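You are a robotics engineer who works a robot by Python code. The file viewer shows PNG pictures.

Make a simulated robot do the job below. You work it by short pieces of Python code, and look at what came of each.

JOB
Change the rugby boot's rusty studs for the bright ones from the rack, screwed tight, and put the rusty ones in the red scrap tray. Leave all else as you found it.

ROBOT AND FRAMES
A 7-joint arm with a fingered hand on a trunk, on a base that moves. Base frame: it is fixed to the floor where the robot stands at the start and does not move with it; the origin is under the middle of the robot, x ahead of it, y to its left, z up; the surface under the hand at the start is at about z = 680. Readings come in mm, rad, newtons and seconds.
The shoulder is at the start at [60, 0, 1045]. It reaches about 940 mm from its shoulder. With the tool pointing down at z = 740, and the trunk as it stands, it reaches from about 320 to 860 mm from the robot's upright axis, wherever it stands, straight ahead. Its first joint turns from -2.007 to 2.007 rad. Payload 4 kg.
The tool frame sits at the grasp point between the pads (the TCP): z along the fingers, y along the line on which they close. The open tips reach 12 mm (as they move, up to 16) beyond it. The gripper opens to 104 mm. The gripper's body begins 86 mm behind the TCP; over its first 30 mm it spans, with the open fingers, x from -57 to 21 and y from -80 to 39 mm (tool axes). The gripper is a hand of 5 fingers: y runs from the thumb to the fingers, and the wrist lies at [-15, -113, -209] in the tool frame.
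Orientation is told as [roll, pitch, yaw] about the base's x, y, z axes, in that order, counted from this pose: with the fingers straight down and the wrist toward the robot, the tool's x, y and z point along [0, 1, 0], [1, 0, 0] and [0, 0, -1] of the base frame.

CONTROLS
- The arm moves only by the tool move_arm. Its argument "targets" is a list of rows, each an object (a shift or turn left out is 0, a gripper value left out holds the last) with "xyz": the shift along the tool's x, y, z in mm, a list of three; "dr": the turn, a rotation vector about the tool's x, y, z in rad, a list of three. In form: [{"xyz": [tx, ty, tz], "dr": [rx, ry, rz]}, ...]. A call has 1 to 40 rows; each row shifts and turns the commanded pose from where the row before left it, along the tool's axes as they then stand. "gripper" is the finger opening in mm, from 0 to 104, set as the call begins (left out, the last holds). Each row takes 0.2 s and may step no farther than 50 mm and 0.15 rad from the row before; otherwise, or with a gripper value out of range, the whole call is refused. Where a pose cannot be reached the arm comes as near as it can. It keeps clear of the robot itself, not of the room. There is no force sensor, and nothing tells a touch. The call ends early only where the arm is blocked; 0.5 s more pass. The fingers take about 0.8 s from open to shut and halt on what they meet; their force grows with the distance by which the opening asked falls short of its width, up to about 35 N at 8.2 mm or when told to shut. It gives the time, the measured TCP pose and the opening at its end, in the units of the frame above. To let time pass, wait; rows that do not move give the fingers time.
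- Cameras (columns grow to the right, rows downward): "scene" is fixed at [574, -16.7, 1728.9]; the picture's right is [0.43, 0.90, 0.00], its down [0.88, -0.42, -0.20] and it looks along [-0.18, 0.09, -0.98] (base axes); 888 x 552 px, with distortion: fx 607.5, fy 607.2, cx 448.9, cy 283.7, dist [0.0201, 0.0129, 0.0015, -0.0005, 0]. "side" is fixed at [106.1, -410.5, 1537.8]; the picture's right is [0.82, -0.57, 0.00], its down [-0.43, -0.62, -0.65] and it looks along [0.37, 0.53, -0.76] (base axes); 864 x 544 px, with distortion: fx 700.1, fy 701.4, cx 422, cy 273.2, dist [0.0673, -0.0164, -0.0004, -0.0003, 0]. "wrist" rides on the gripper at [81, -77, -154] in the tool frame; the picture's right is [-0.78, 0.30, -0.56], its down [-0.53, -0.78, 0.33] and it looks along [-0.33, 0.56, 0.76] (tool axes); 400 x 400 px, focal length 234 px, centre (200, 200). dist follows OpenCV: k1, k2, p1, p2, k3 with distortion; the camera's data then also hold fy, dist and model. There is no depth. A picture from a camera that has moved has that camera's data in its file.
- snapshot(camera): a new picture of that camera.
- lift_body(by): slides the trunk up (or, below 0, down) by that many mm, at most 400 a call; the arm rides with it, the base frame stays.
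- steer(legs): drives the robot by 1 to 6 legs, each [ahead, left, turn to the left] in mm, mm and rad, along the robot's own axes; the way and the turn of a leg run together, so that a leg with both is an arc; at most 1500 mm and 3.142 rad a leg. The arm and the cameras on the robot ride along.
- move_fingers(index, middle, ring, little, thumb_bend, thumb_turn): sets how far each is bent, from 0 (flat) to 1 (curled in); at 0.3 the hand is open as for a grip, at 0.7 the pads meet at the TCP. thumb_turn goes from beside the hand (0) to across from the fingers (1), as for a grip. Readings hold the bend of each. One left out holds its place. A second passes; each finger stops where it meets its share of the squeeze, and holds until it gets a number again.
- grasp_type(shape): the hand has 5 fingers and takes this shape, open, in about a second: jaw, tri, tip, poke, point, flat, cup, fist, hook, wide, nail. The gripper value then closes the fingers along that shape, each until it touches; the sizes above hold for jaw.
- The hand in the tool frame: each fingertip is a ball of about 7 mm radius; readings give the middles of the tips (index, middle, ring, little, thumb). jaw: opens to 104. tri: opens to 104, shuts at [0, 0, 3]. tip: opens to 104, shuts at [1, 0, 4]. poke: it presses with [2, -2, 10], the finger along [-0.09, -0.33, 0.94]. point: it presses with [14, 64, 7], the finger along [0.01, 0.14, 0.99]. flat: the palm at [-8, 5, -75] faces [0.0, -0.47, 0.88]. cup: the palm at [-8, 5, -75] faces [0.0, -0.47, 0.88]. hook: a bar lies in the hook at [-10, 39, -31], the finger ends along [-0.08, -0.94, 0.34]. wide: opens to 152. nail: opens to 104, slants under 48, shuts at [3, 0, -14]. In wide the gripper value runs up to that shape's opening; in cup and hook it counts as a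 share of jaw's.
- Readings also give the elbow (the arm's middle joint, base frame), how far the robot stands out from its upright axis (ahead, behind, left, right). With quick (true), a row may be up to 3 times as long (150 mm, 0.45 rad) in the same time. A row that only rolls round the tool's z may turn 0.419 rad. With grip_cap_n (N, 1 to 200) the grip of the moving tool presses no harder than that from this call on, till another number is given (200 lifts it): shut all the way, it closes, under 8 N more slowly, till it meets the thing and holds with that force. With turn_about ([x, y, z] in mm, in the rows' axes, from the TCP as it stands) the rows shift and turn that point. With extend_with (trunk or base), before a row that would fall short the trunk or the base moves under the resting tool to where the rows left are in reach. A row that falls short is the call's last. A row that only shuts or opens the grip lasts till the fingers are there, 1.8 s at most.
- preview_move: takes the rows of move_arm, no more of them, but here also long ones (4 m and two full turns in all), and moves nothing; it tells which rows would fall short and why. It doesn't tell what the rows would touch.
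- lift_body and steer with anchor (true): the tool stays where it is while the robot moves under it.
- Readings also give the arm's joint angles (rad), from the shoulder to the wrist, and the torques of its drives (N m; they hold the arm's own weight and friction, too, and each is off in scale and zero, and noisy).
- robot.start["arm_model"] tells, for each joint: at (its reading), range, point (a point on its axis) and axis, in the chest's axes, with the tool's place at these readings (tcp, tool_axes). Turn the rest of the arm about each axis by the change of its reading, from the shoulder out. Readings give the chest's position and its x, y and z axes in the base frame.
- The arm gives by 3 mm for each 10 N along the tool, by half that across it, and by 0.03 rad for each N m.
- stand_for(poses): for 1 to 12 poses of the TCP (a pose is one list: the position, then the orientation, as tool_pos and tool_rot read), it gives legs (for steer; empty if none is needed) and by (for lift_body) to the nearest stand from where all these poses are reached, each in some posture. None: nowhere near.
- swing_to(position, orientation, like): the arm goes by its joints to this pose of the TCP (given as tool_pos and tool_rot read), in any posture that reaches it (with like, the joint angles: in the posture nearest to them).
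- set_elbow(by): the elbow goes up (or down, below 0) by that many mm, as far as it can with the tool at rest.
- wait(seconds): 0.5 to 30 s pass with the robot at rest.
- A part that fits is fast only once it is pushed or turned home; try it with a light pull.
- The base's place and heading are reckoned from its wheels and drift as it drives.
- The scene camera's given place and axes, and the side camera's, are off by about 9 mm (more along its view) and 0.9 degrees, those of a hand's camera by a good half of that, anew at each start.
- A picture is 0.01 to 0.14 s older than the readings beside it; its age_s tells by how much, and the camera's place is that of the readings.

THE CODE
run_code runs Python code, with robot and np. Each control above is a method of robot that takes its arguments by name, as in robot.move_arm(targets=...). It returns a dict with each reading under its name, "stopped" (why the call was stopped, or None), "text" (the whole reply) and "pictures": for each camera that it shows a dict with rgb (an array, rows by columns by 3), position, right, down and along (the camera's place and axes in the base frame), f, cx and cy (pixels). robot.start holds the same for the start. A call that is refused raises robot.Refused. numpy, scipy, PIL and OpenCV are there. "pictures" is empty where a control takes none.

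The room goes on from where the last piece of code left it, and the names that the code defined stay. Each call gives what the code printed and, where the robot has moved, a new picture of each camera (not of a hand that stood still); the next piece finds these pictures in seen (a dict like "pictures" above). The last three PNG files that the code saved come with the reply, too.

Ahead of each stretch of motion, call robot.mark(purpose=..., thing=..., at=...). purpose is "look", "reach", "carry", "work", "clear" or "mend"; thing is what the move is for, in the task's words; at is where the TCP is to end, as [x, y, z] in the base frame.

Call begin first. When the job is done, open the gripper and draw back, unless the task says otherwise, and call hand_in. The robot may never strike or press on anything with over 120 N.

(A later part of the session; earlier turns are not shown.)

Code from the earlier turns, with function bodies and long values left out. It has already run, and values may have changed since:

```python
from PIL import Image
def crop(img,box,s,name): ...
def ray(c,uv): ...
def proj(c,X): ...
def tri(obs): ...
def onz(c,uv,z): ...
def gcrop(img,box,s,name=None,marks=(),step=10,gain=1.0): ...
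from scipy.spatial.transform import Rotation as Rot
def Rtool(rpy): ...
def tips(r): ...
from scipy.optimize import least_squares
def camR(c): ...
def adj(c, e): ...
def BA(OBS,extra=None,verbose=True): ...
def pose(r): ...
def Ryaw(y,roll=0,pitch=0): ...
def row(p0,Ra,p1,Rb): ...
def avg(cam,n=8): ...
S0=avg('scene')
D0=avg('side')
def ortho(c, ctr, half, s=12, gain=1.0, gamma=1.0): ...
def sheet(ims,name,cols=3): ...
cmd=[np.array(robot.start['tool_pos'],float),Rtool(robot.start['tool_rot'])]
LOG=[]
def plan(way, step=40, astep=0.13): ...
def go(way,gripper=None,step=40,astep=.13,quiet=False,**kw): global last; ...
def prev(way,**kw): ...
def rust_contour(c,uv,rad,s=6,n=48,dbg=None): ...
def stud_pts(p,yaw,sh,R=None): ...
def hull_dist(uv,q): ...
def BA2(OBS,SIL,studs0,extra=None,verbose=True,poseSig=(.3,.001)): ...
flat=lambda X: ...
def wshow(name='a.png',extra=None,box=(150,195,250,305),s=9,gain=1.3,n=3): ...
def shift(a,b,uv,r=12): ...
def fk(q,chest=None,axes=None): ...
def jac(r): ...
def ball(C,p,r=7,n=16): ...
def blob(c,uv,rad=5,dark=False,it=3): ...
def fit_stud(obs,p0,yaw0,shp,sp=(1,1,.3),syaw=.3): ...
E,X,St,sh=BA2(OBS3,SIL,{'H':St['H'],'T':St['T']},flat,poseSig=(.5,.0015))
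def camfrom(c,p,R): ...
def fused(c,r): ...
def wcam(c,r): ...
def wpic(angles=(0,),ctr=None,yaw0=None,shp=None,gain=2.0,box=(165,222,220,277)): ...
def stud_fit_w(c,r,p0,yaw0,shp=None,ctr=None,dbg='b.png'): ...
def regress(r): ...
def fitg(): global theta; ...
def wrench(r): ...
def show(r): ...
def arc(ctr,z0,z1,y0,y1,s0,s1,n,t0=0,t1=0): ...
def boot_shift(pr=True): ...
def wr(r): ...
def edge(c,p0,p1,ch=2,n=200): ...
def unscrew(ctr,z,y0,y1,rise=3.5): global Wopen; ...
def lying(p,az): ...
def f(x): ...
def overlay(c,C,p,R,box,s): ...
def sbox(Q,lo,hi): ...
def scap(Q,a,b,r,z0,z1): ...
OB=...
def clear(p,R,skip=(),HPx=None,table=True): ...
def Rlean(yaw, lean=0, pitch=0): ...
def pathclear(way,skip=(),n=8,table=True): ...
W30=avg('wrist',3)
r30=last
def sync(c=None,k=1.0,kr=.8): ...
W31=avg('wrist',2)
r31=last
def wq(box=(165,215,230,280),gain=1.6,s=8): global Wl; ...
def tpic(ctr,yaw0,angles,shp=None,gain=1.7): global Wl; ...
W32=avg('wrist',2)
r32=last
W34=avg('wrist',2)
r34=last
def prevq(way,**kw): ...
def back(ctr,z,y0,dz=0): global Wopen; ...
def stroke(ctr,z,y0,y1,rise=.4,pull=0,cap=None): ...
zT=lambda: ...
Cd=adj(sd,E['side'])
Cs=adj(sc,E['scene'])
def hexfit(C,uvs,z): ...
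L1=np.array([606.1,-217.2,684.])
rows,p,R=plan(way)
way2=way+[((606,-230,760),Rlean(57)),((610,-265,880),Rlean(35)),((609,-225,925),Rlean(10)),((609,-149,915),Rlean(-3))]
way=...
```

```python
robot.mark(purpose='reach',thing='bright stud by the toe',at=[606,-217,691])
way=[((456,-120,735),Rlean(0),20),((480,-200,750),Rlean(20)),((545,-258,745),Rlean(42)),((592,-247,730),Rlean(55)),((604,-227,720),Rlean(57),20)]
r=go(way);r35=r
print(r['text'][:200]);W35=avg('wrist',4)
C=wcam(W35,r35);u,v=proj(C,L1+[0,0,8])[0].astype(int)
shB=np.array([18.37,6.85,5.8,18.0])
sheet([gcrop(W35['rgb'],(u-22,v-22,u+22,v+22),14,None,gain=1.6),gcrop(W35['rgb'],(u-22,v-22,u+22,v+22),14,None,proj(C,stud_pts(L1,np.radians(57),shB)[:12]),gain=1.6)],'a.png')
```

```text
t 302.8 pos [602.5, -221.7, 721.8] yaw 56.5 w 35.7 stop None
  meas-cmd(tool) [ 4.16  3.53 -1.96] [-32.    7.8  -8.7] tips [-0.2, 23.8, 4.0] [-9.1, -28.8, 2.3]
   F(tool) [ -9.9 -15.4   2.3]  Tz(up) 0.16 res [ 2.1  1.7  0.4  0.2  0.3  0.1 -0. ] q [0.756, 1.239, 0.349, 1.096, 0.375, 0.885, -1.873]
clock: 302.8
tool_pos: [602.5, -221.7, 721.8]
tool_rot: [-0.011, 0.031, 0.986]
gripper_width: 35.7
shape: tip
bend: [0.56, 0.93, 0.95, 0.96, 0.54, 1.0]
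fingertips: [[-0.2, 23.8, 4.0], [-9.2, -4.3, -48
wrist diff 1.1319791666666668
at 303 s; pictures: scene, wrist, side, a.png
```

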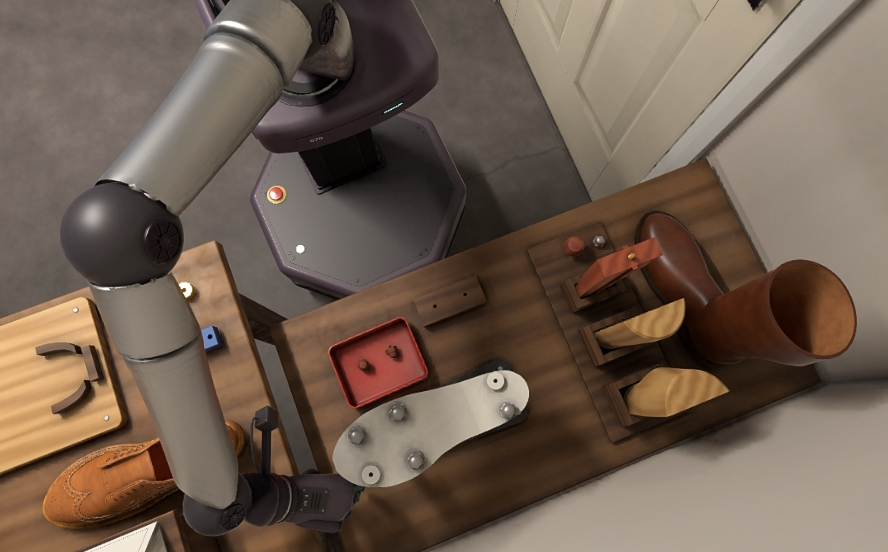

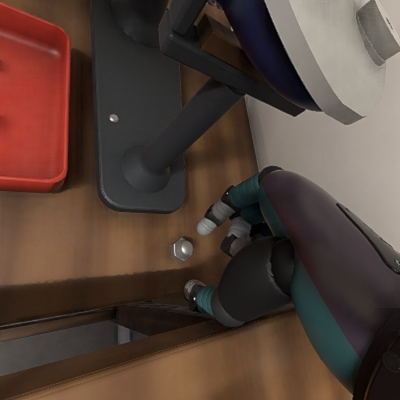

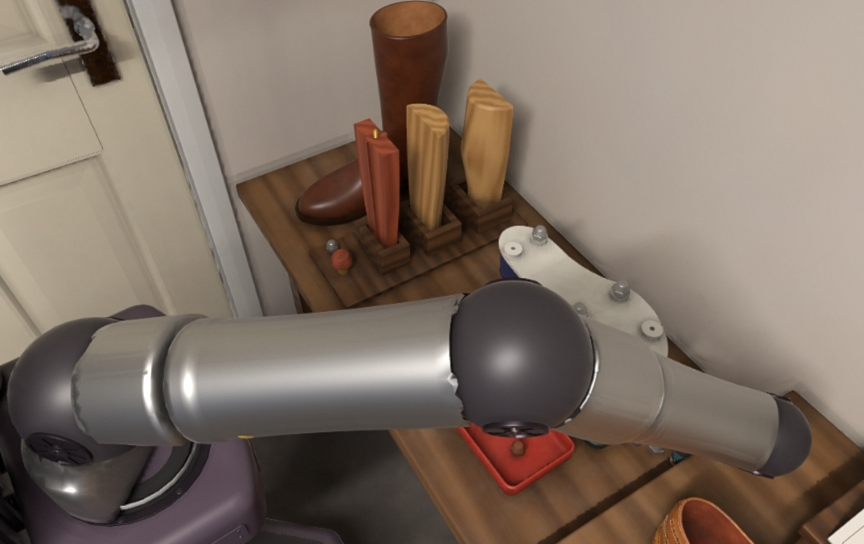

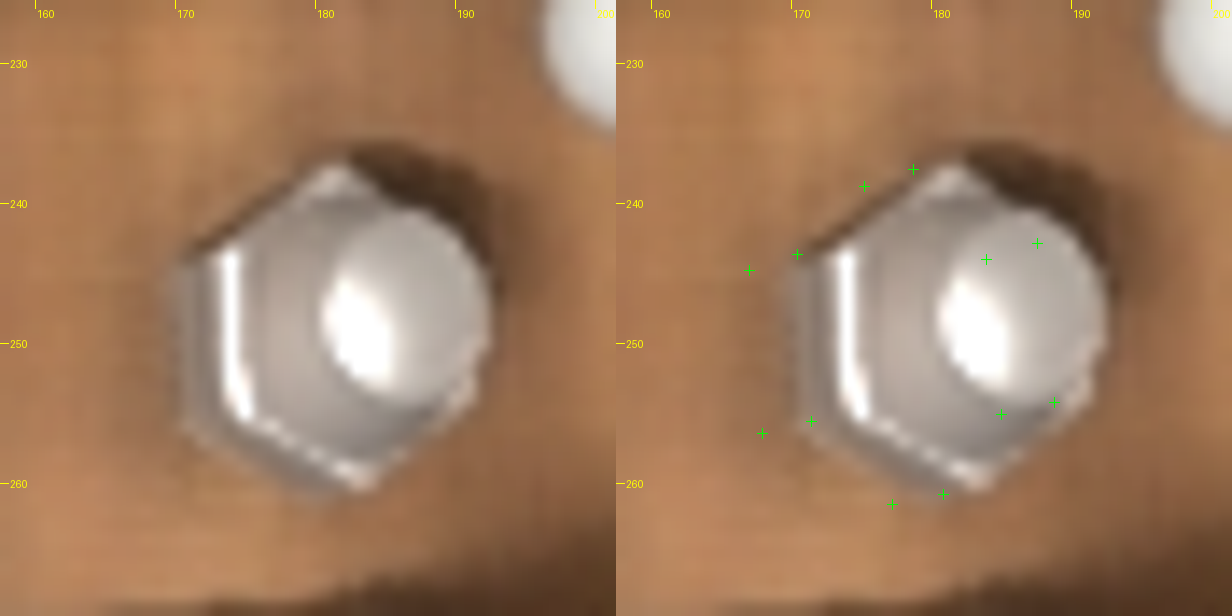

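```python
print(r35['text'])
sc=avg('scene',4);sd=avg('side',4)
Cs=adj(sc,E['scene']);Cd=adj(sd,E['side'])
print(tips(r35))
sheet([gcrop(W35['rgb'],(120,200,340,400),5,None,gain=1.8,step=20)],'a.png')
sheet([gcrop(sc['rgb'],(150,400,400,552),4,None,proj(Cs,tips(r35)[[0,4]]),gain=1.6,step=20),gcrop(S0['rgb'],(150,400,400,552),4,None,proj(Cs,tips(r35)[[0,4]]),gain=1.6,step=20)],'b.png',1)
sheet([gcrop(sd['rgb'],(600,370,864,544),4,None,proj(Cd,tips(r35)[[0,4]]),gain=1.6,step=20),gcrop(D0['rgb'],(600,370,864,544),4,None,proj(Cd,tips(r35)[[0,4]]),gain=1.6,step=20)],'c.png',1)
```

```text
clock: 302.8
tool_pos: [602.5, -221.7, 721.8]
tool_rot: [-0.011, 0.031, 0.986]
gripper_width: 35.7
shape: tip
bend: [0.56, 0.93, 0.95, 0.96, 0.54, 1.0]
fingertips: [[-0.2, 23.8, 4.0], [-9.2, -4.3, -48.1], [-25.4, -6.7, -55.3], [-38.0, -8.2, -62.3], [-9.1, -28.8, 2.3]]
joint angles: [0.756, 1.239, 0.349, 1.096, 0.375, 0.885, -1.873]
joint torques: [11.64, -30.76, -3.41, -12.78, -1.02, -2.52, -0.75]
elbow: [301.0, -228.7, 1162.1]
joints allow a turn about the tool's z of: [4.189, -1.047]
trunk travel left (down, up): [-625.0, 365.0]
robot x, y, heading: [-1.5, 2.0, 0.0]
stands out: [668.0, 276.0, 276.0, 383.0]
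chest position: [1.8, 1.3, 1045.9]
chest axes: [[1.0, -0.0004, -0.0013], [0.0004, 1.0, -0.001], [0.0013, 0.001, 1.0]]
scene diff 0.798198334203769
side diff 0.8391693048747276
[[ 615.77 -202.1   717.07]
 [ 608.18 -228.82  770.11]
 [ 620.42 -239.53  777.56]
 [ 630.16 -247.51  784.74]
 [ 594.18 -250.8   720.49]]
at 303 s; pictures: a.png, b.png, c.png
```

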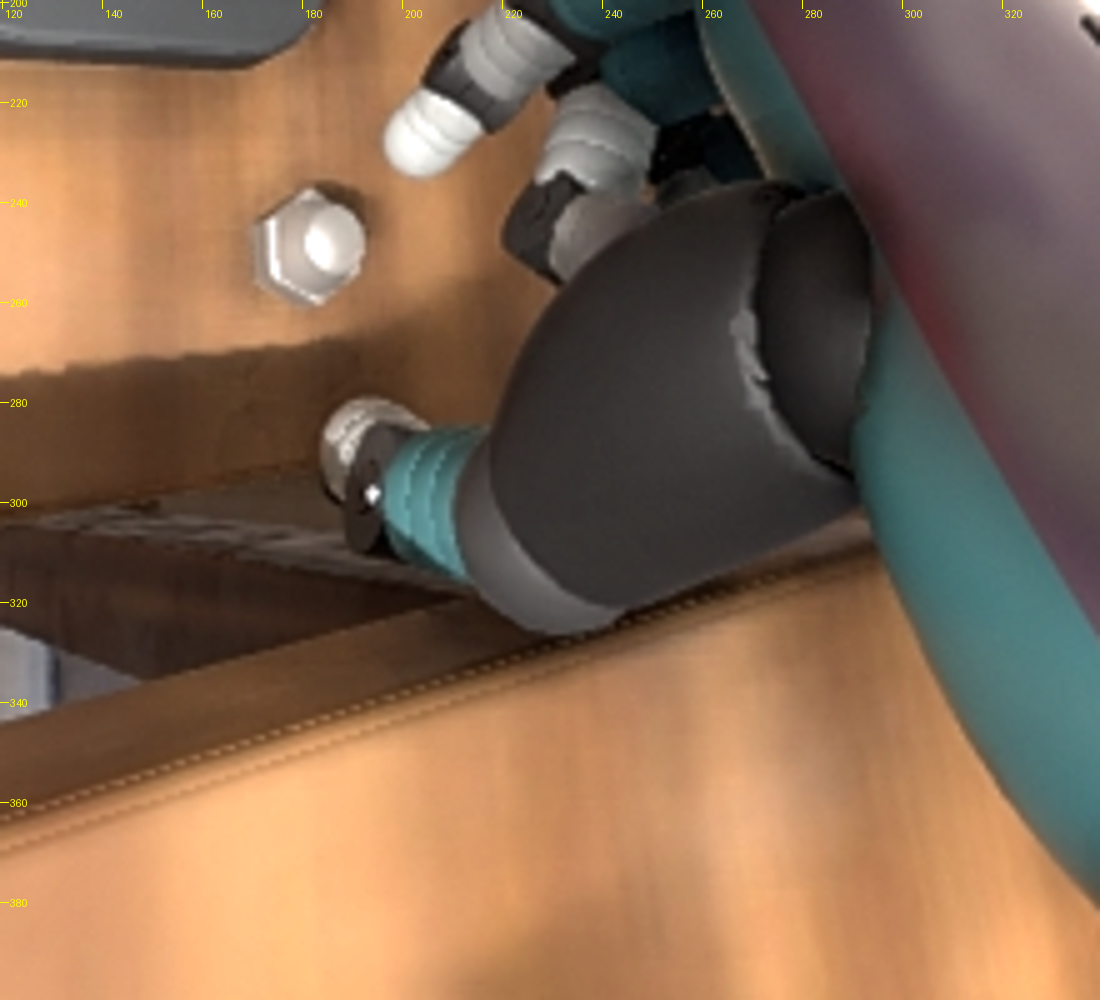

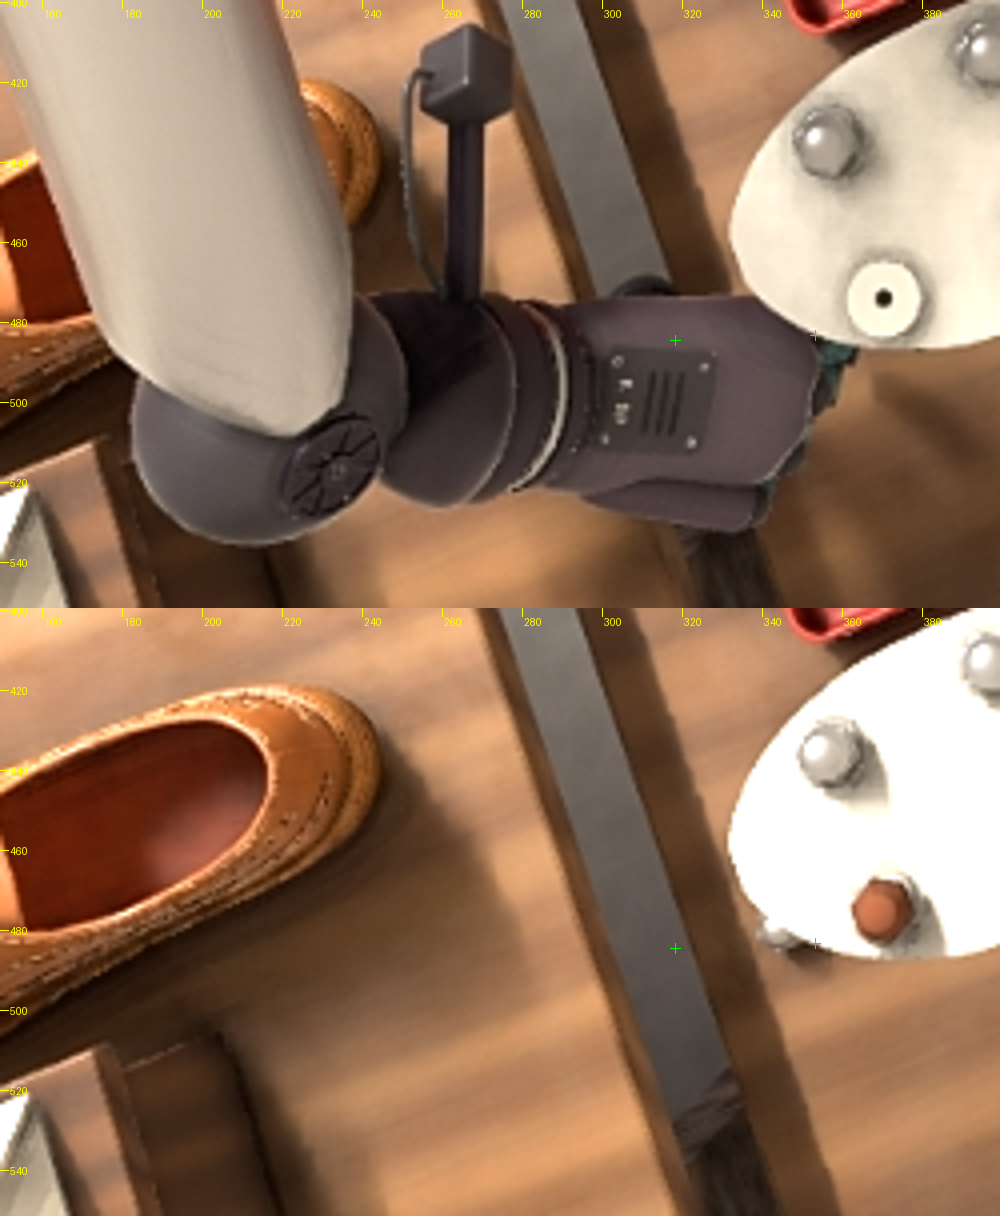

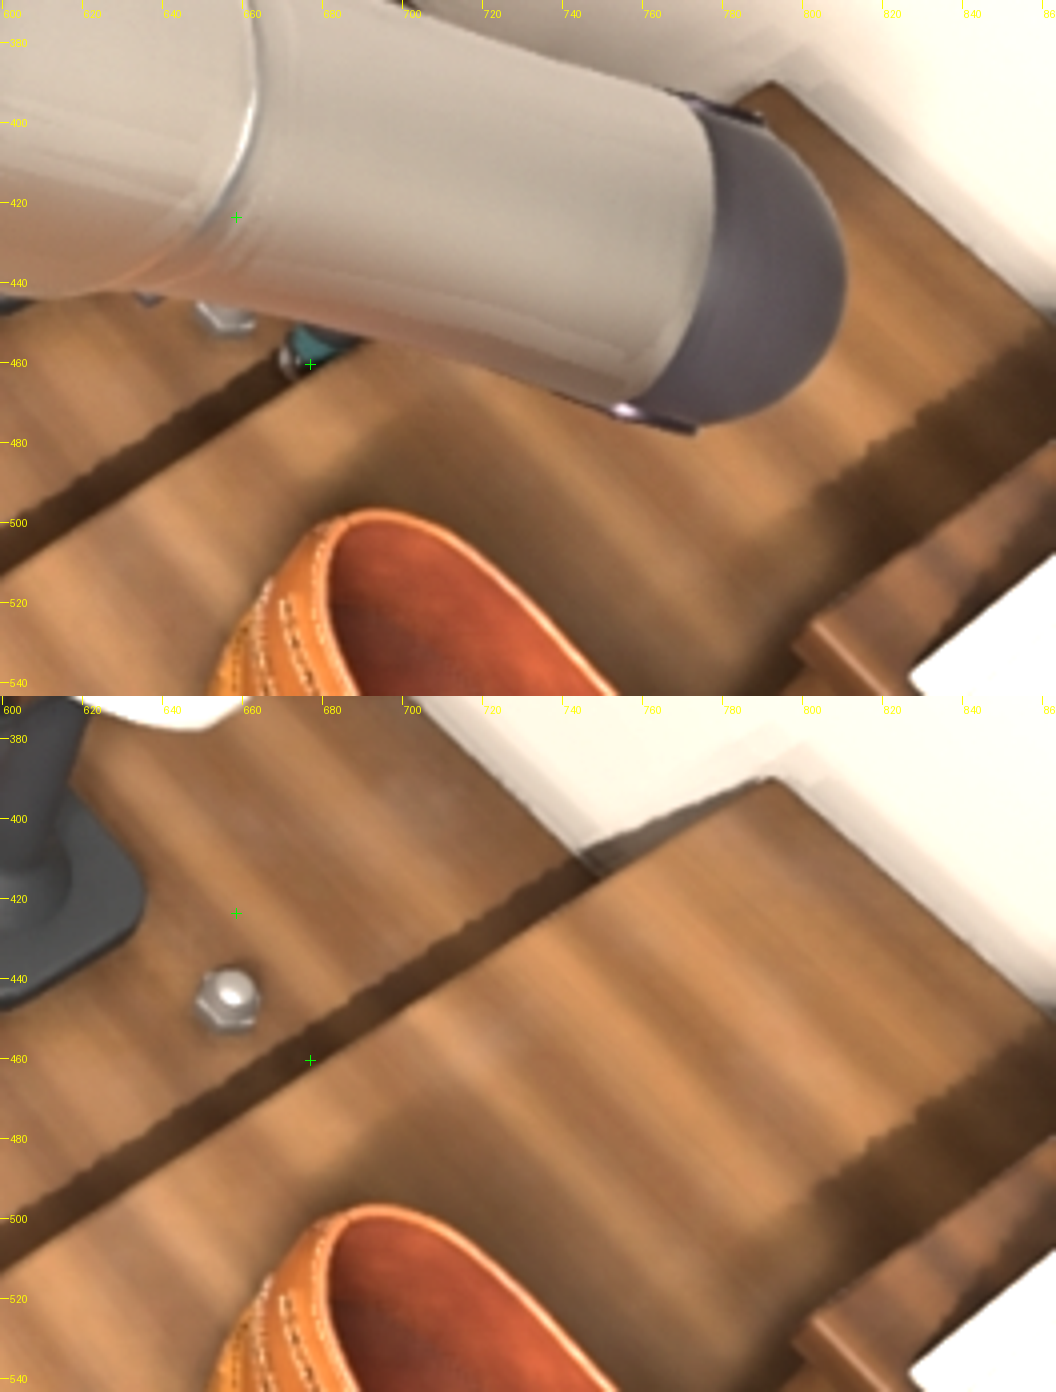

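```python
Cw=wcam(W35,r35)
def linefit(obs):
    def f(x):
        A=np.array([400,x[0],x[2]]);B=np.array([700,x[1],x[2]]);r=[]
        for C,uv in obs:
            o,d=ray(C,uv);n=np.cross(B-A,d);n/=np.linalg.norm(n);r.append((o-A)@n)
        return r
    s=least_squares(f,[-280,-280,750]);return s.x,np.round(s.fun,1)
obs=[(Cw,(120,366)),(Cw,(200,340)),(Cw,(290,312.5)),(Cd,(600,513)),(Cd,(690,454.5)),(Cd,(788,390.5)),(Cs,(269.5,400)),(Cs,(295,477)),(Cs,(319,550))]
print(linefit(obs))
print(onz(Cd,(792,390),750),onz(Cs,(218,241),750))
# lower table's edge
print([onz(Cw,uv,680).round(1) for uv in [(120,304),(180,293)]],[onz(Cs,uv,680).round(1) for uv in [(296,403),(333,515)]])
for n in ['W30','W31','W34']:
    Image.fromarray(np.clip(globals()[n]['rgb']*1.4,0,255).astype(np.uint8)).resize((800,800)).save({'W30':'a','W31':'b','W34':'c'}[n]+'.png')
```

```text
(array([-253.61, -272.62,  782.4 ]), array([-1.2, -1.1, -1.8, -0.1, -0.5,  0.3,  1.5,  1.4,  1.4]))
[ 770.65 -271.81  750.  ] [ 175.8 -243.4  750. ]
[array([ 552. , -252.9,  680. ]), array([ 606.3, -255.8,  680. ])] [array([ 460.7, -243.8,  680. ]), array([ 647.7, -257.1,  680. ])]
at 303 s; pictures: a.png, b.png, c.png
```

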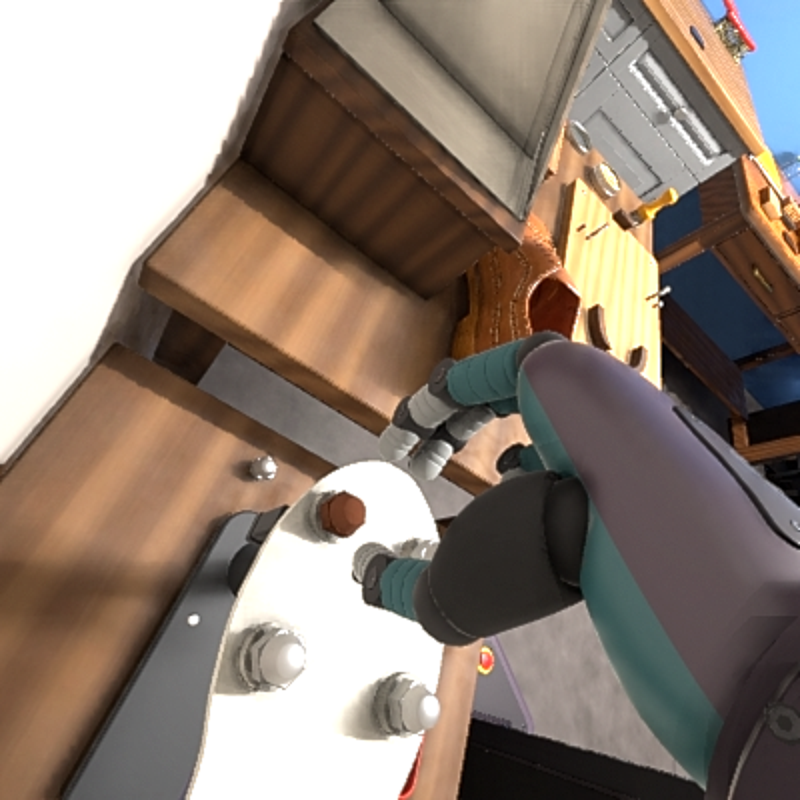

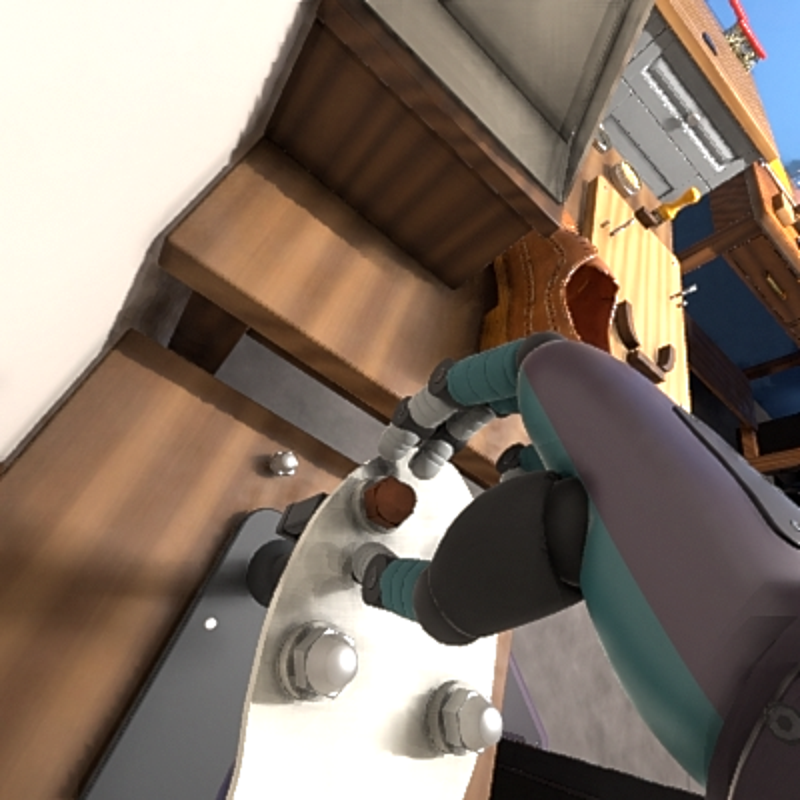

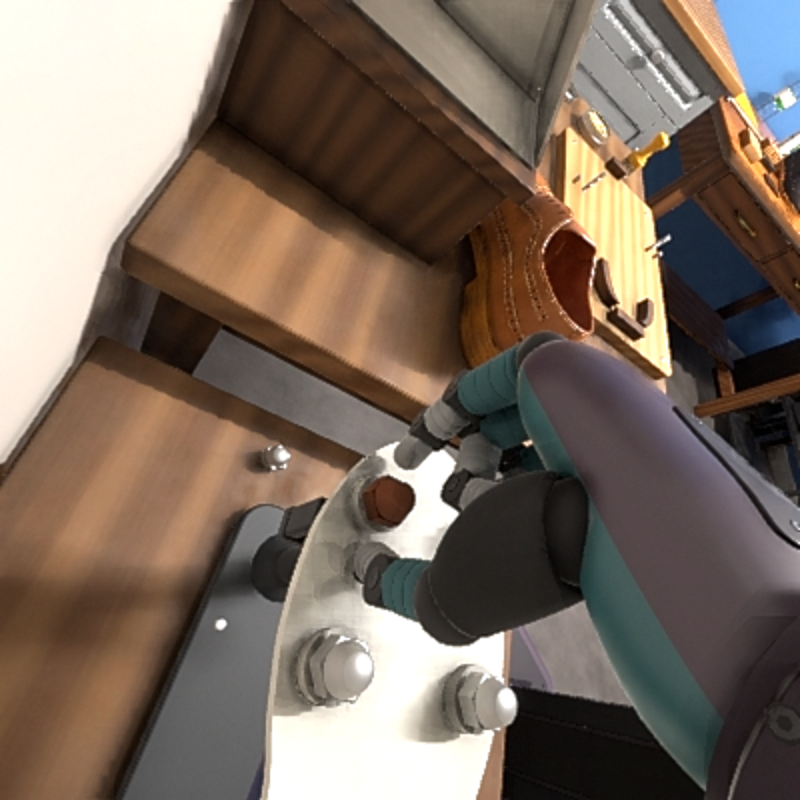

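```python
Wt=Wl  # picture taken in the tray
sheet([gcrop(W35['rgb'],(140,0,400,140),5,None,gain=2.2,step=20)],'a.png')
sheet([gcrop(W31['rgb'],(110,220,210,320),7,None,gain=2.2),gcrop(Wt['rgb'],(300,30,400,170),5,None,gain=2.6)],'b.png')
sheet([gcrop(D0['rgb'],(560,330,700,460),7,None,gain=2.0)],'c.png')
print([ (i,l[2]['clock']) for i,l in enumerate(LOG)][-4:])
```

```text
[(116, 297.9), (117, 298.3), (118, 299.8), (119, 302.8)]
at 303 s; pictures: a.png, b.png, c.png
```

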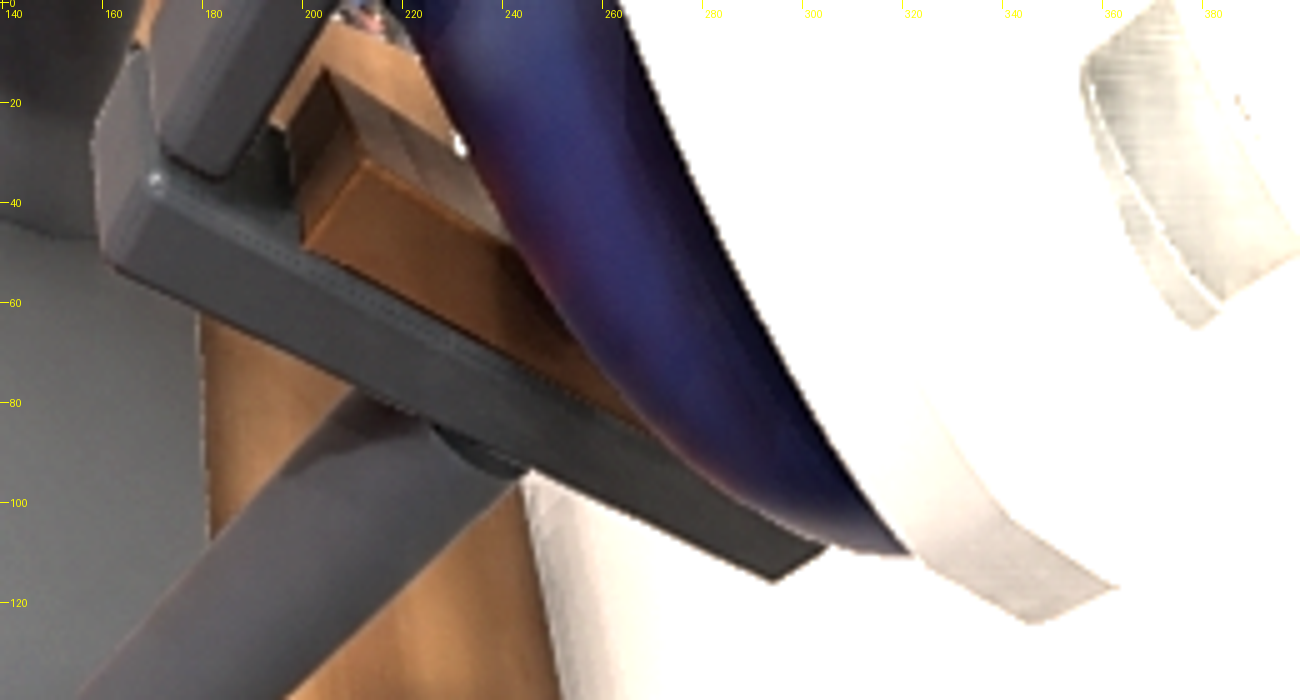

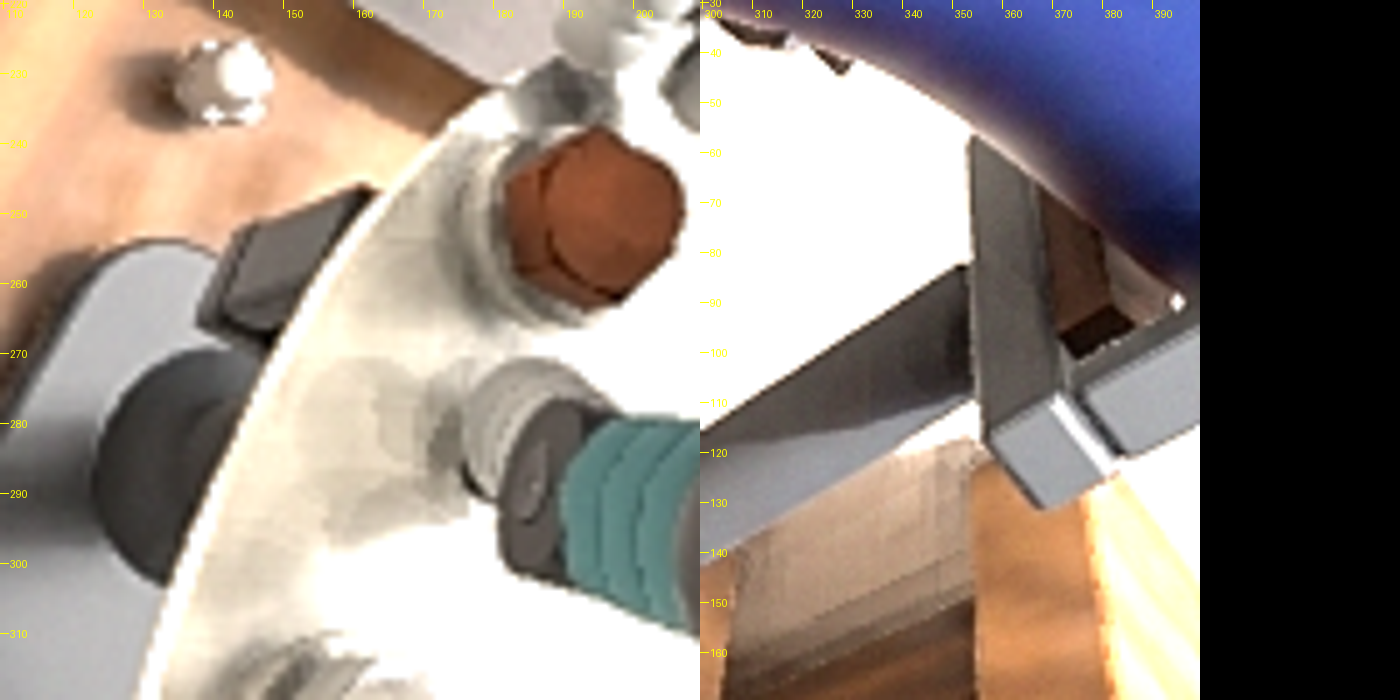

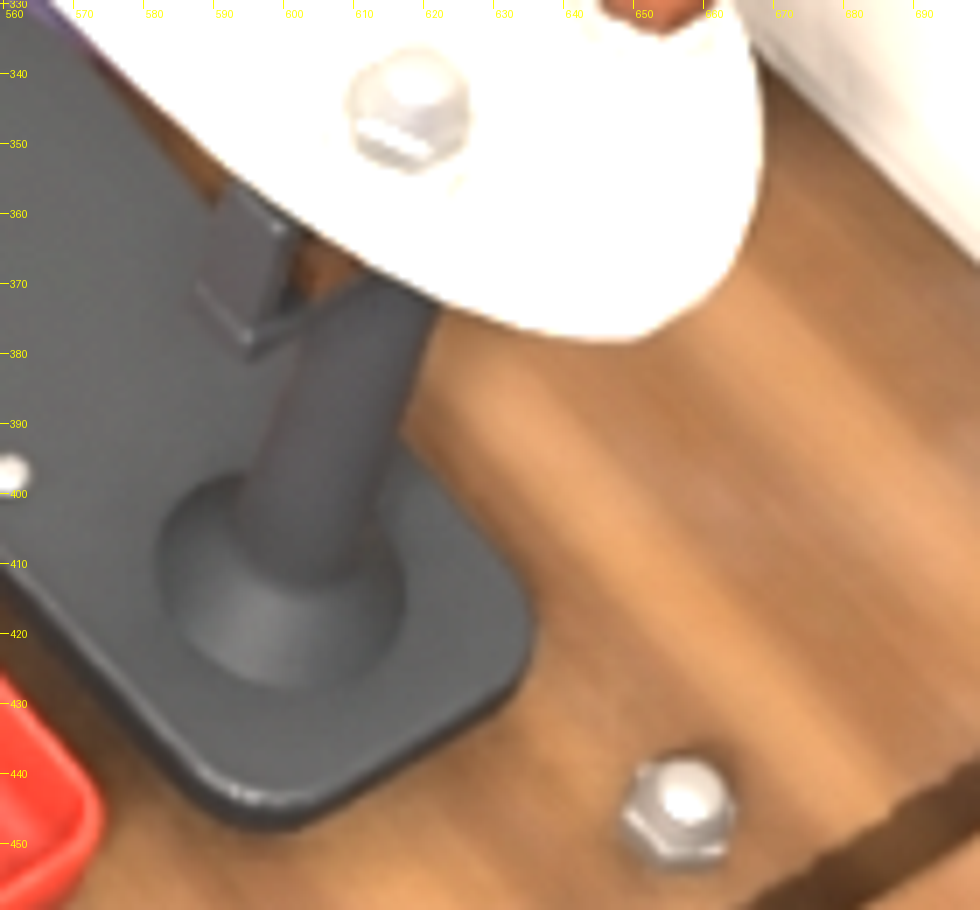

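```python
Ct=wcam(Wt,LOG[118][2])
print('bar near low',tri([(Cw,(161,53)),(Ct,(368,131.5)),(Cd,(595,379.5))]))
print('bar near top',tri([(Cw,(170.5,35.5)),(Ct,(383,124))]))
print('bar far low',tri([(Cw,(294,116)),(wcam(W31,r31),(143,252))]))
C30=wcam(W30,r30);C34=wcam(W34,r34)
print('box near top corner',tri([(C30,(260,122)),(Cs,(176,509)),(Cd,(800,527)),(C34,(268,99))]))
print('box near bottom',tri([(C30,(213,149)),(Cs,(205,505)),(C34,(215,132))]))
print('shoe heel top',tri([(Cd,(688,497)),(Cs,(216,436))]),onz(Cs,(244,440),790))
# sole outline at the toe
out=np.array([onz(Cs,uv,868)[:2] for uv in [(380,404),(360,413),(345,428),(335,445),(332,458),(336,472),(348,482),(365,486),(385,486),(410,480)]]);print(out.round())
```

```text
bar near low (array([ 536.1 , -144.79,  816.16]), [1.4, 1.8, 2.6])
bar near top (array([ 536.04, -146.68,  824.36]), [0.2, 0.2])
bar far low (array([ 630.52, -150.41,  815.09]), [0.8, 0.8])
box near top corner (array([ 537.25, -386.66,  889.55]), [2.7, 2.7, 1.9, 2.2])
box near bottom (array([ 548.89, -392.91,  784.92]), [1.9, 1.4, 0.7])
shoe heel top (array([ 476.59, -310.53,  883.48]), [1.3, 1.3]) [ 488.36 -307.83  790.  ]
[[ 530. -101.]
 [ 529. -130.]
 [ 539. -156.]
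 [ 553. -177.]
 [ 567. -187.]
 [ 585. -189.]
 [ 604. -180.]
 [ 618. -162.]
 [ 629. -138.]
 [ 636. -105.]]
at 303 s; pictures: none, as the robot has not moved
```

```python
def bench(Q):
    dy=(Q[:,1]-(-253.6-(Q[:,0]-400)*.0634))*.998;dz=np.maximum(Q[:,2]-782,745-Q[:,2])
    return np.hypot(np.maximum(dy,0),np.maximum(dz,0))+np.minimum(np.maximum(dy,dz),0)
OB['bench']=bench
OB['shoe']=lambda Q:scap(Q,(481,-343),(455,-560),38,782,880)
OB['box']=lambda Q:sbox(Q,(535,-600,782),(760,-385,893))
OB['toe']=lambda Q:scap(Q,(585,-70),(582,-138),52,835,870)
OB['bar']=lambda Q:np.minimum.reduce([sbox(Q,(534,-152,813),(632,-128,826)),sbox(Q,(534,-148,813),(546,-128,860)),sbox(Q,(620,-152,813),(632,-128,860))])
OB['post2']=lambda Q:np.minimum(scap(Q,(582,-140),(582,-140),13,690,815),scap(Q,(582,-140),(582,-140),26,690,706))
print('now',clear(*pose(r35)),clear(*cmd))
res=[]
for yaw in (-3,5,30,45,50,57,65,117):
    for lean in range(-45,31,5):
        for pitch in (0,-5):
            R=Rlean(yaw,lean,pitch);p=np.array([606.5,-217,687.5])-R@np.array([-.5,-.5,3.5])
            c=clear(p,R);c2=clear(p+[0,0,18],R)
            res.append((min(c[0][1][0],c2[0][1][0]),yaw,lean,pitch,c))
res.sort(key=lambda t:-t[0])
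for x in res[:14]: print(x)
for y in (-3,57):
    for x in [x for x in res if x[1]==y and x[3]==0][:5]: print(x)
```

```text
now [('bench', (-4.3, 25)), ('shoe', (19.1, 20)), ('toe', (29.3, 18))] [('bench', (-10.1, 24)), ('shoe', (13.5, 21)), ('box', (17.8, 21))]
(10.8, 30, -15, 0, [('plate', (10.8, 1)), ('bench', (14.8, 14)), ('post2', (21.5, 4))])
(10.7, 30, -10, -5, [('plate', (10.7, 1)), ('bench', (12.6, 14)), ('toe', (19.8, 27))])
(9.4, 30, -20, 0, [('plate', (9.7, 1)), ('post2', (15.6, 4)), ('toe', (18.6, 19))])
(7.4, 30, -10, 0, [('bench', (7.4, 14)), ('shoe', (8.3, 21)), ('plate', (11.9, 1))])
(7.0, 30, -15, -5, [('plate', (9.8, 1)), ('toe', (12.5, 19)), ('bench', (20.3, 14))])
(5.3, 30, -25, 0, [('plate', (8.6, 1)), ('post2', (9.9, 4)), ('toe', (14.3, 19))])
(5.0, 30, -5, -5, [('bench', (5.0, 14)), ('plate', (11.6, 1)), ('shoe', (14.8, 21))])
(5.0, 45, -10, -5, [('plate', (5.0, 1)), ('bench', (5.9, 26)), ('shoe', (9.2, 21))])
(4.3, 45, -15, -5, [('plate', (4.3, 1)), ('bench', (11.0, 26)), ('shoe', (14.3, 21))])
(4.0, 45, -25, 0, [('plate', (4.0, 1)), ('post2', (7.2, 4)), ('bench', (13.4, 26))])
(3.8, 45, -20, 0, [('shoe', (3.8, 21)), ('plate', (4.9, 1)), ('bench', (8.1, 26))])
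(3.6, 30, -30, 0, [('post2', (4.7, 4)), ('plate', (7.6, 1)), ('toe', (12.3, 19))])
(3.5, 45, -20, -5, [('plate', (3.5, 1)), ('post2', (10.4, 4)), ('bench', (16.2, 26))])
(2.9, 50, -25, 0, [('plate', (2.9, 1)), ('shoe', (3.6, 21)), ('bench', (7.0, 26))])
(-17.5, -3, 5, 0, [('toe', (-17.5, 27)), ('bench', (-16.1, 10)), ('bar', (-12.8, 27))])
(-18.2, -3, 0, 0, [('toe', (-18.2, 27)), ('bar', (-14.5, 27)), ('bench', (-8.8, 10))])
(-18.3, -3, -5, 0, [('toe', (-18.3, 27)), ('bar', (-5.7, 27)), ('bench', (-1.2, 10))])
(-18.4, -3, -10, 0, [('toe', (-18.4, 27)), ('studs', (-0.4, 27)), ('bar', (3.1, 28))])
(-18.5, -3, -15, 0, [('toe', (-14.8, 27)), ('bar', (1.2, 20)), ('studs', (3.2, 27))])
(-0.1, 57, -35, 0, [('plate', (-0.1, 1)), ('post2', (4.5, 2)), ('bench', (5.7, 26))])
(-1.0, 57, -40, 0, [('plate', (-1.0, 1)), ('post2', (2.4, 2)), ('bench', (6.7, 19))])
(-1.8, 57, -45, 0, [('plate', (-1.8, 1)), ('post2', (0.7, 2)), ('bench', (5.4, 19))])
(-2.1, 57, -30, 0, [('shoe', (-2.1, 21)), ('plate', (0.8, 1)), ('bench', (2.1, 26))])
(-12.1, 57, -25, 0, [('shoe', (-12.1, 21)), ('bench', (-1.7, 26)), ('plate', (1.7, 1))])
at 303 s; pictures: none, as the robot has not moved
```

```python
print([onz(Cw,uv,690).round(1) for uv in [(100,195),(115,208),(165,209),(185,195),(186,150)]])
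def plate(Q):
    d2=np.hypot(np.maximum(np.abs(Q[:,0]-585)-28,0),np.maximum(np.abs(Q[:,1]+40)-121,0))-16
    dz=Q[:,2]-691
    return np.hypot(np.maximum(d2,0),np.maximum(dz,0))+np.minimum(np.maximum(d2,dz),0)
res=[]
for yaw in (38,40,42,44,46):
    for lean in range(-30,-9,3):
        for pitch in (0,-3):
            R=Rlean(yaw,lean,pitch);p=np.array([606.5,-217,687.5])-R@np.array([-.5,-.5,3.5])
            c=clear(p,R,skip=('plate',));c2=clear(p+[0,0,22],R,skip=('plate',))
            res.append((min(c[0][1][0],c2[0][1][0]),yaw,lean,pitch,c))
res.sort(key=lambda t:-t[0])
for y in (38,40,42,44,46):
    for pi in (0,-3):
        print([x for x in res if x[1]==y and x[3]==pi][0])
```

```text
[array([ 539.3, -166.4,  690. ]), array([ 550.5, -177.4,  690. ]), array([ 596.6, -178.5,  690. ]), array([ 621.4, -163.8,  690. ]), array([ 631.7, -111.1,  690. ])]
(13.4, 38, -18, 0, [('shoe', (13.4, 21)), ('bench', (14.0, 26)), ('post2', (15.3, 4))])
(14.8, 38, -15, -3, [('bench', (14.8, 26)), ('shoe', (16.9, 21)), ('post2', (18.6, 4))])
(11.5, 40, -21, 0, [('post2', (11.5, 4)), ('bench', (15.2, 26)), ('shoe', (16.6, 21))])
(12.7, 40, -15, -3, [('bench', (12.7, 26)), ('shoe', (13.7, 21)), ('post2', (17.9, 4))])
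(11.3, 42, -21, 0, [('post2', (11.3, 4)), ('shoe', (12.3, 21)), ('bench', (12.8, 26))])
(13.8, 42, -18, -3, [('post2', (13.8, 4)), ('bench', (14.0, 26)), ('shoe', (16.2, 21))])
(8.1, 44, -24, 0, [('post2', (8.1, 4)), ('bench', (13.6, 26)), ('shoe', (15.1, 21))])
(11.8, 44, -18, -3, [('bench', (11.8, 26)), ('shoe', (12.7, 21)), ('post2', (13.3, 4))])
(8.3, 46, -24, 0, [('post2', (8.3, 4)), ('shoe', (10.5, 21)), ('bench', (11.1, 26))])
(9.8, 46, -21, -3, [('post2', (9.8, 4)), ('bench', (12.8, 26)), ('shoe', (14.6, 21))])
at 303 s; pictures: none, as the robot has not moved
```

```python
OB['plate']=plate
TM=np.array([-.4,-.4,3.4])
RG=Rlean(43,-22)
def tcp(tipmid,R): return np.array(tipmid,float)-R@TM
way=[((603,-217,724),Rlean(53,-5),20,.1),(tcp([605.5,-216,716],Rlean(45,-16)),Rlean(45,-16),20,.1),(tcp([606,-217,708],RG),RG,20,.1)]
pathclear(way);prevq(way)
robot.mark(purpose='mend',thing='thumb off the bench edge, hand over the bright stud',at=list(way[-1][0]))
r36=go(way)
W36=avg('wrist',4)
C=wcam(W36,r36);u,v=proj(C,L1+[0,0,8])[0].astype(int)
sheet([gcrop(W36['rgb'],(u-22,v-22,u+22,v+22),14,None,gain=1.6),gcrop(W36['rgb'],(u-22,v-22,u+22,v+22),14,None,proj(C,stud_pts(L1,np.radians(57),shB)[:12]),gain=1.6)],'a.png')
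```

```text
seg [ 603 -217  724] (np.float64(0.12), ('bench', (-8.5, 24)))
  seg [ 605. -215.  719.] (np.float64(0.12), ('bench', (-0.1, 25)))
  seg [ 605. -216.  711.] (np.float64(0.12), ('bench', (10.2, 25)))
7 every row is in reach
t 304.9 pos [604.8, -215.2, 710.9] yaw 42.8 w 33.7 stop None
  meas-cmd(tool) [ 0.49 -0.05 -0.08] [ 3.1  6.9 -3.5] tips [-0.2, 23.8, 4.0] [0.2, -25.0, 2.8]
   F(tool) [ 0.2 -0.2  0.3]  Tz(up) 0.00 res [-0.1 -0.1  0.1  0.1 -0.1 -0.   0. ] q [0.977, 1.208, 0.639, 1.539, 0.48, 0.12, -2.175]
wrist diff 8.06645
at 305 s; pictures: scene, wrist, side, a.png
```

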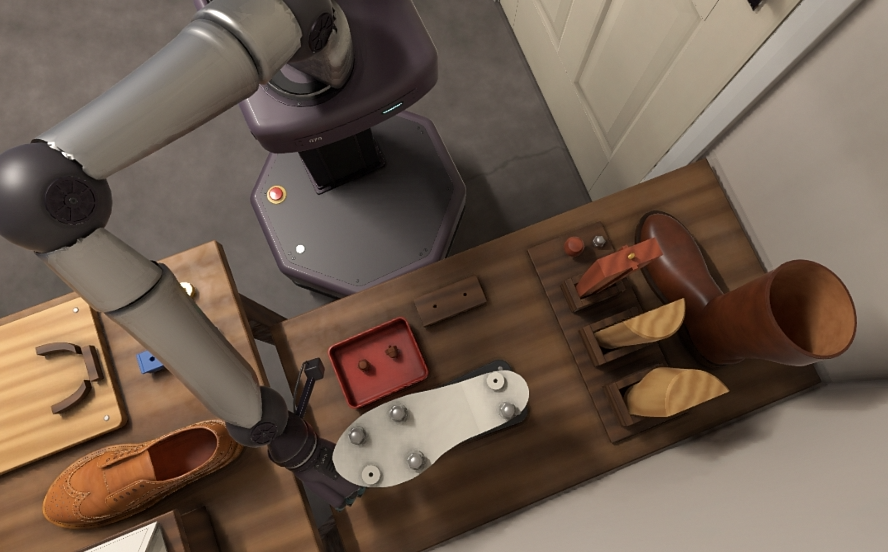

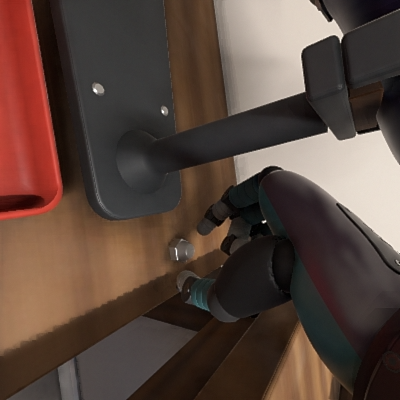

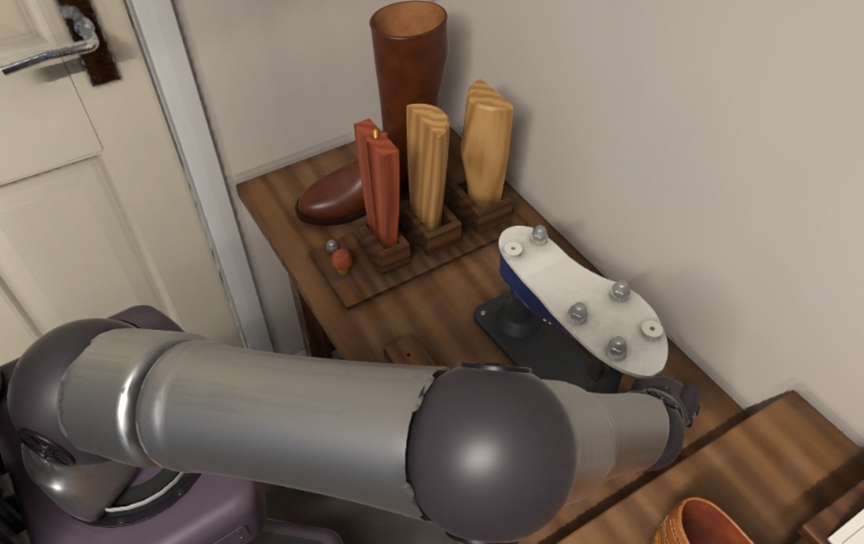

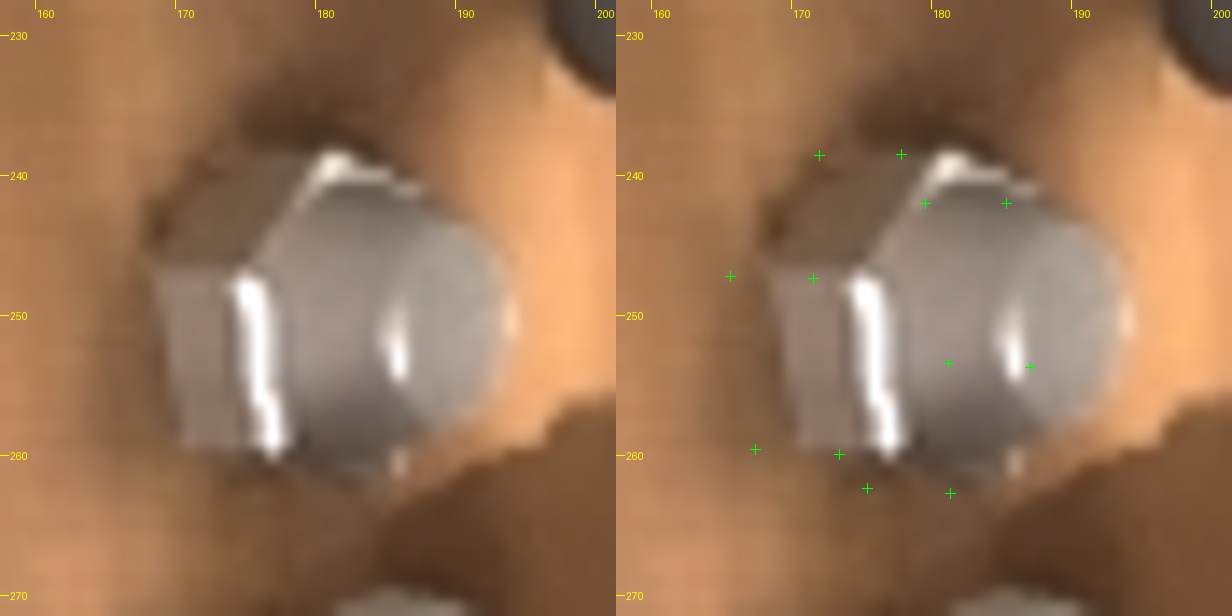

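```python
def cornfit(obs,p0,yaw0,sp=(5,5,5),shp=None):
    shp=shB if shp is None else shp
    def f(x):
        r=[(x[:3]-p0)/np.array(sp)];Q=stud_pts(x[:3],x[3],shp)[:12]
        for C,top,bot,wt in obs:
            uv=proj(C,Q)
            for q,sl in ((top,uv[6:]),(bot,uv[:6])):
                for a in q:
                    d=sl-np.array(a);r.append(d[np.argmin(np.linalg.norm(d,axis=1))]*wt)
        return np.concatenate(r)
    s=least_squares(f,np.r_[p0,np.radians(yaw0)]);return s.x[:3].round(2),round(np.degrees(s.x[3]),1),round(float(np.sqrt(np.mean(s.fun[3:]**2))),2)
C35=wcam(W35,r35);C36=wcam(W36,r36)
o35=(C35,[(181.5,237.3),(173.2,243.3),(174,255.3),(183.5,260.3),(191.5,254)],[(169.8,244.5),(170.6,256.3),(180,261.3)],1)
o36=(C36,[(181.3,238.6),(174,246.8),(175.8,259.8)],[(168.4,246.5),(170.3,259.3),(175,238.5)],1)
osd=(Cd,[(649.3,445.5),(654.5,451.2),(662.7,451),(664.3,444.5),(651.3,439.2)],[],.7)
o30=(C30,[(129,229),(134.2,228.3),(137.5,233),(134.8,237.5),(129.2,238)],[],.7)
o31=(wcam(W31,r31),[(139.5,226),(144.7,226),(144.8,235.5),(140,236)],[],.7)
p0=L1+[1,0,1]
for nm,ob in (('35+36',[o35,o36]),('all',[o35,o36,osd,o30,o31]),('36+30+31',[o36,o30,o31])): print(nm,cornfit(ob,p0,57))
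for z in (683,684,685,686):
    print(z,cornfit([o35],np.r_[p0[:2],z],57,(5,5,.01)),cornfit([o36],np.r_[p0[:2],z],57,(5,5,.01)))
# check of the wrist camera on my own fingertips
T=tips(r36);pf,Rf=fused(W36,r36);T=pf+np.array(r36['fingertips'])@Rf.T
gcrop(W36['rgb'],(160,205,235,300),10,'a.png',np.vstack([proj(C36,ball(C36,T[0])),proj(C36,ball(C36,T[4]))]),gain=2.2)
print(pf-cmd[0],Rot.from_matrix(Rf@cmd[1].T).as_rotvec())
```

```text
35+36 (array([ 607.95, -217.45,  685.56]), np.float64(56.4), 0.25)
all (array([ 607.05, -217.18,  686.49]), np.float64(56.8), 0.53)
36+30+31 (array([ 606.79, -217.3 ,  686.4 ]), np.float64(54.9), 0.45)
683 (array([ 609.51, -217.19,  683.  ]), np.float64(56.8), 0.15) (array([ 610.28, -218.62,  683.  ]), np.float64(54.3), 0.31)
684 (array([ 608.94, -217.25,  684.  ]), np.float64(56.8), 0.13) (array([ 609.25, -218.28,  684.  ]), np.float64(54.3), 0.28)
685 (array([ 608.36, -217.31,  685.  ]), np.float64(56.8), 0.11) (array([ 608.22, -217.93,  685.  ]), np.float64(54.2), 0.26)
686 (array([ 607.79, -217.37,  686.  ]), np.float64(56.8), 0.11) (array([ 607.19, -217.59,  686.  ]), np.float64(54.2), 0.25)
[-0.37 -0.05 -0.41] [ 0.    0.01 -0.  ]
at 305 s; pictures: a.png
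```

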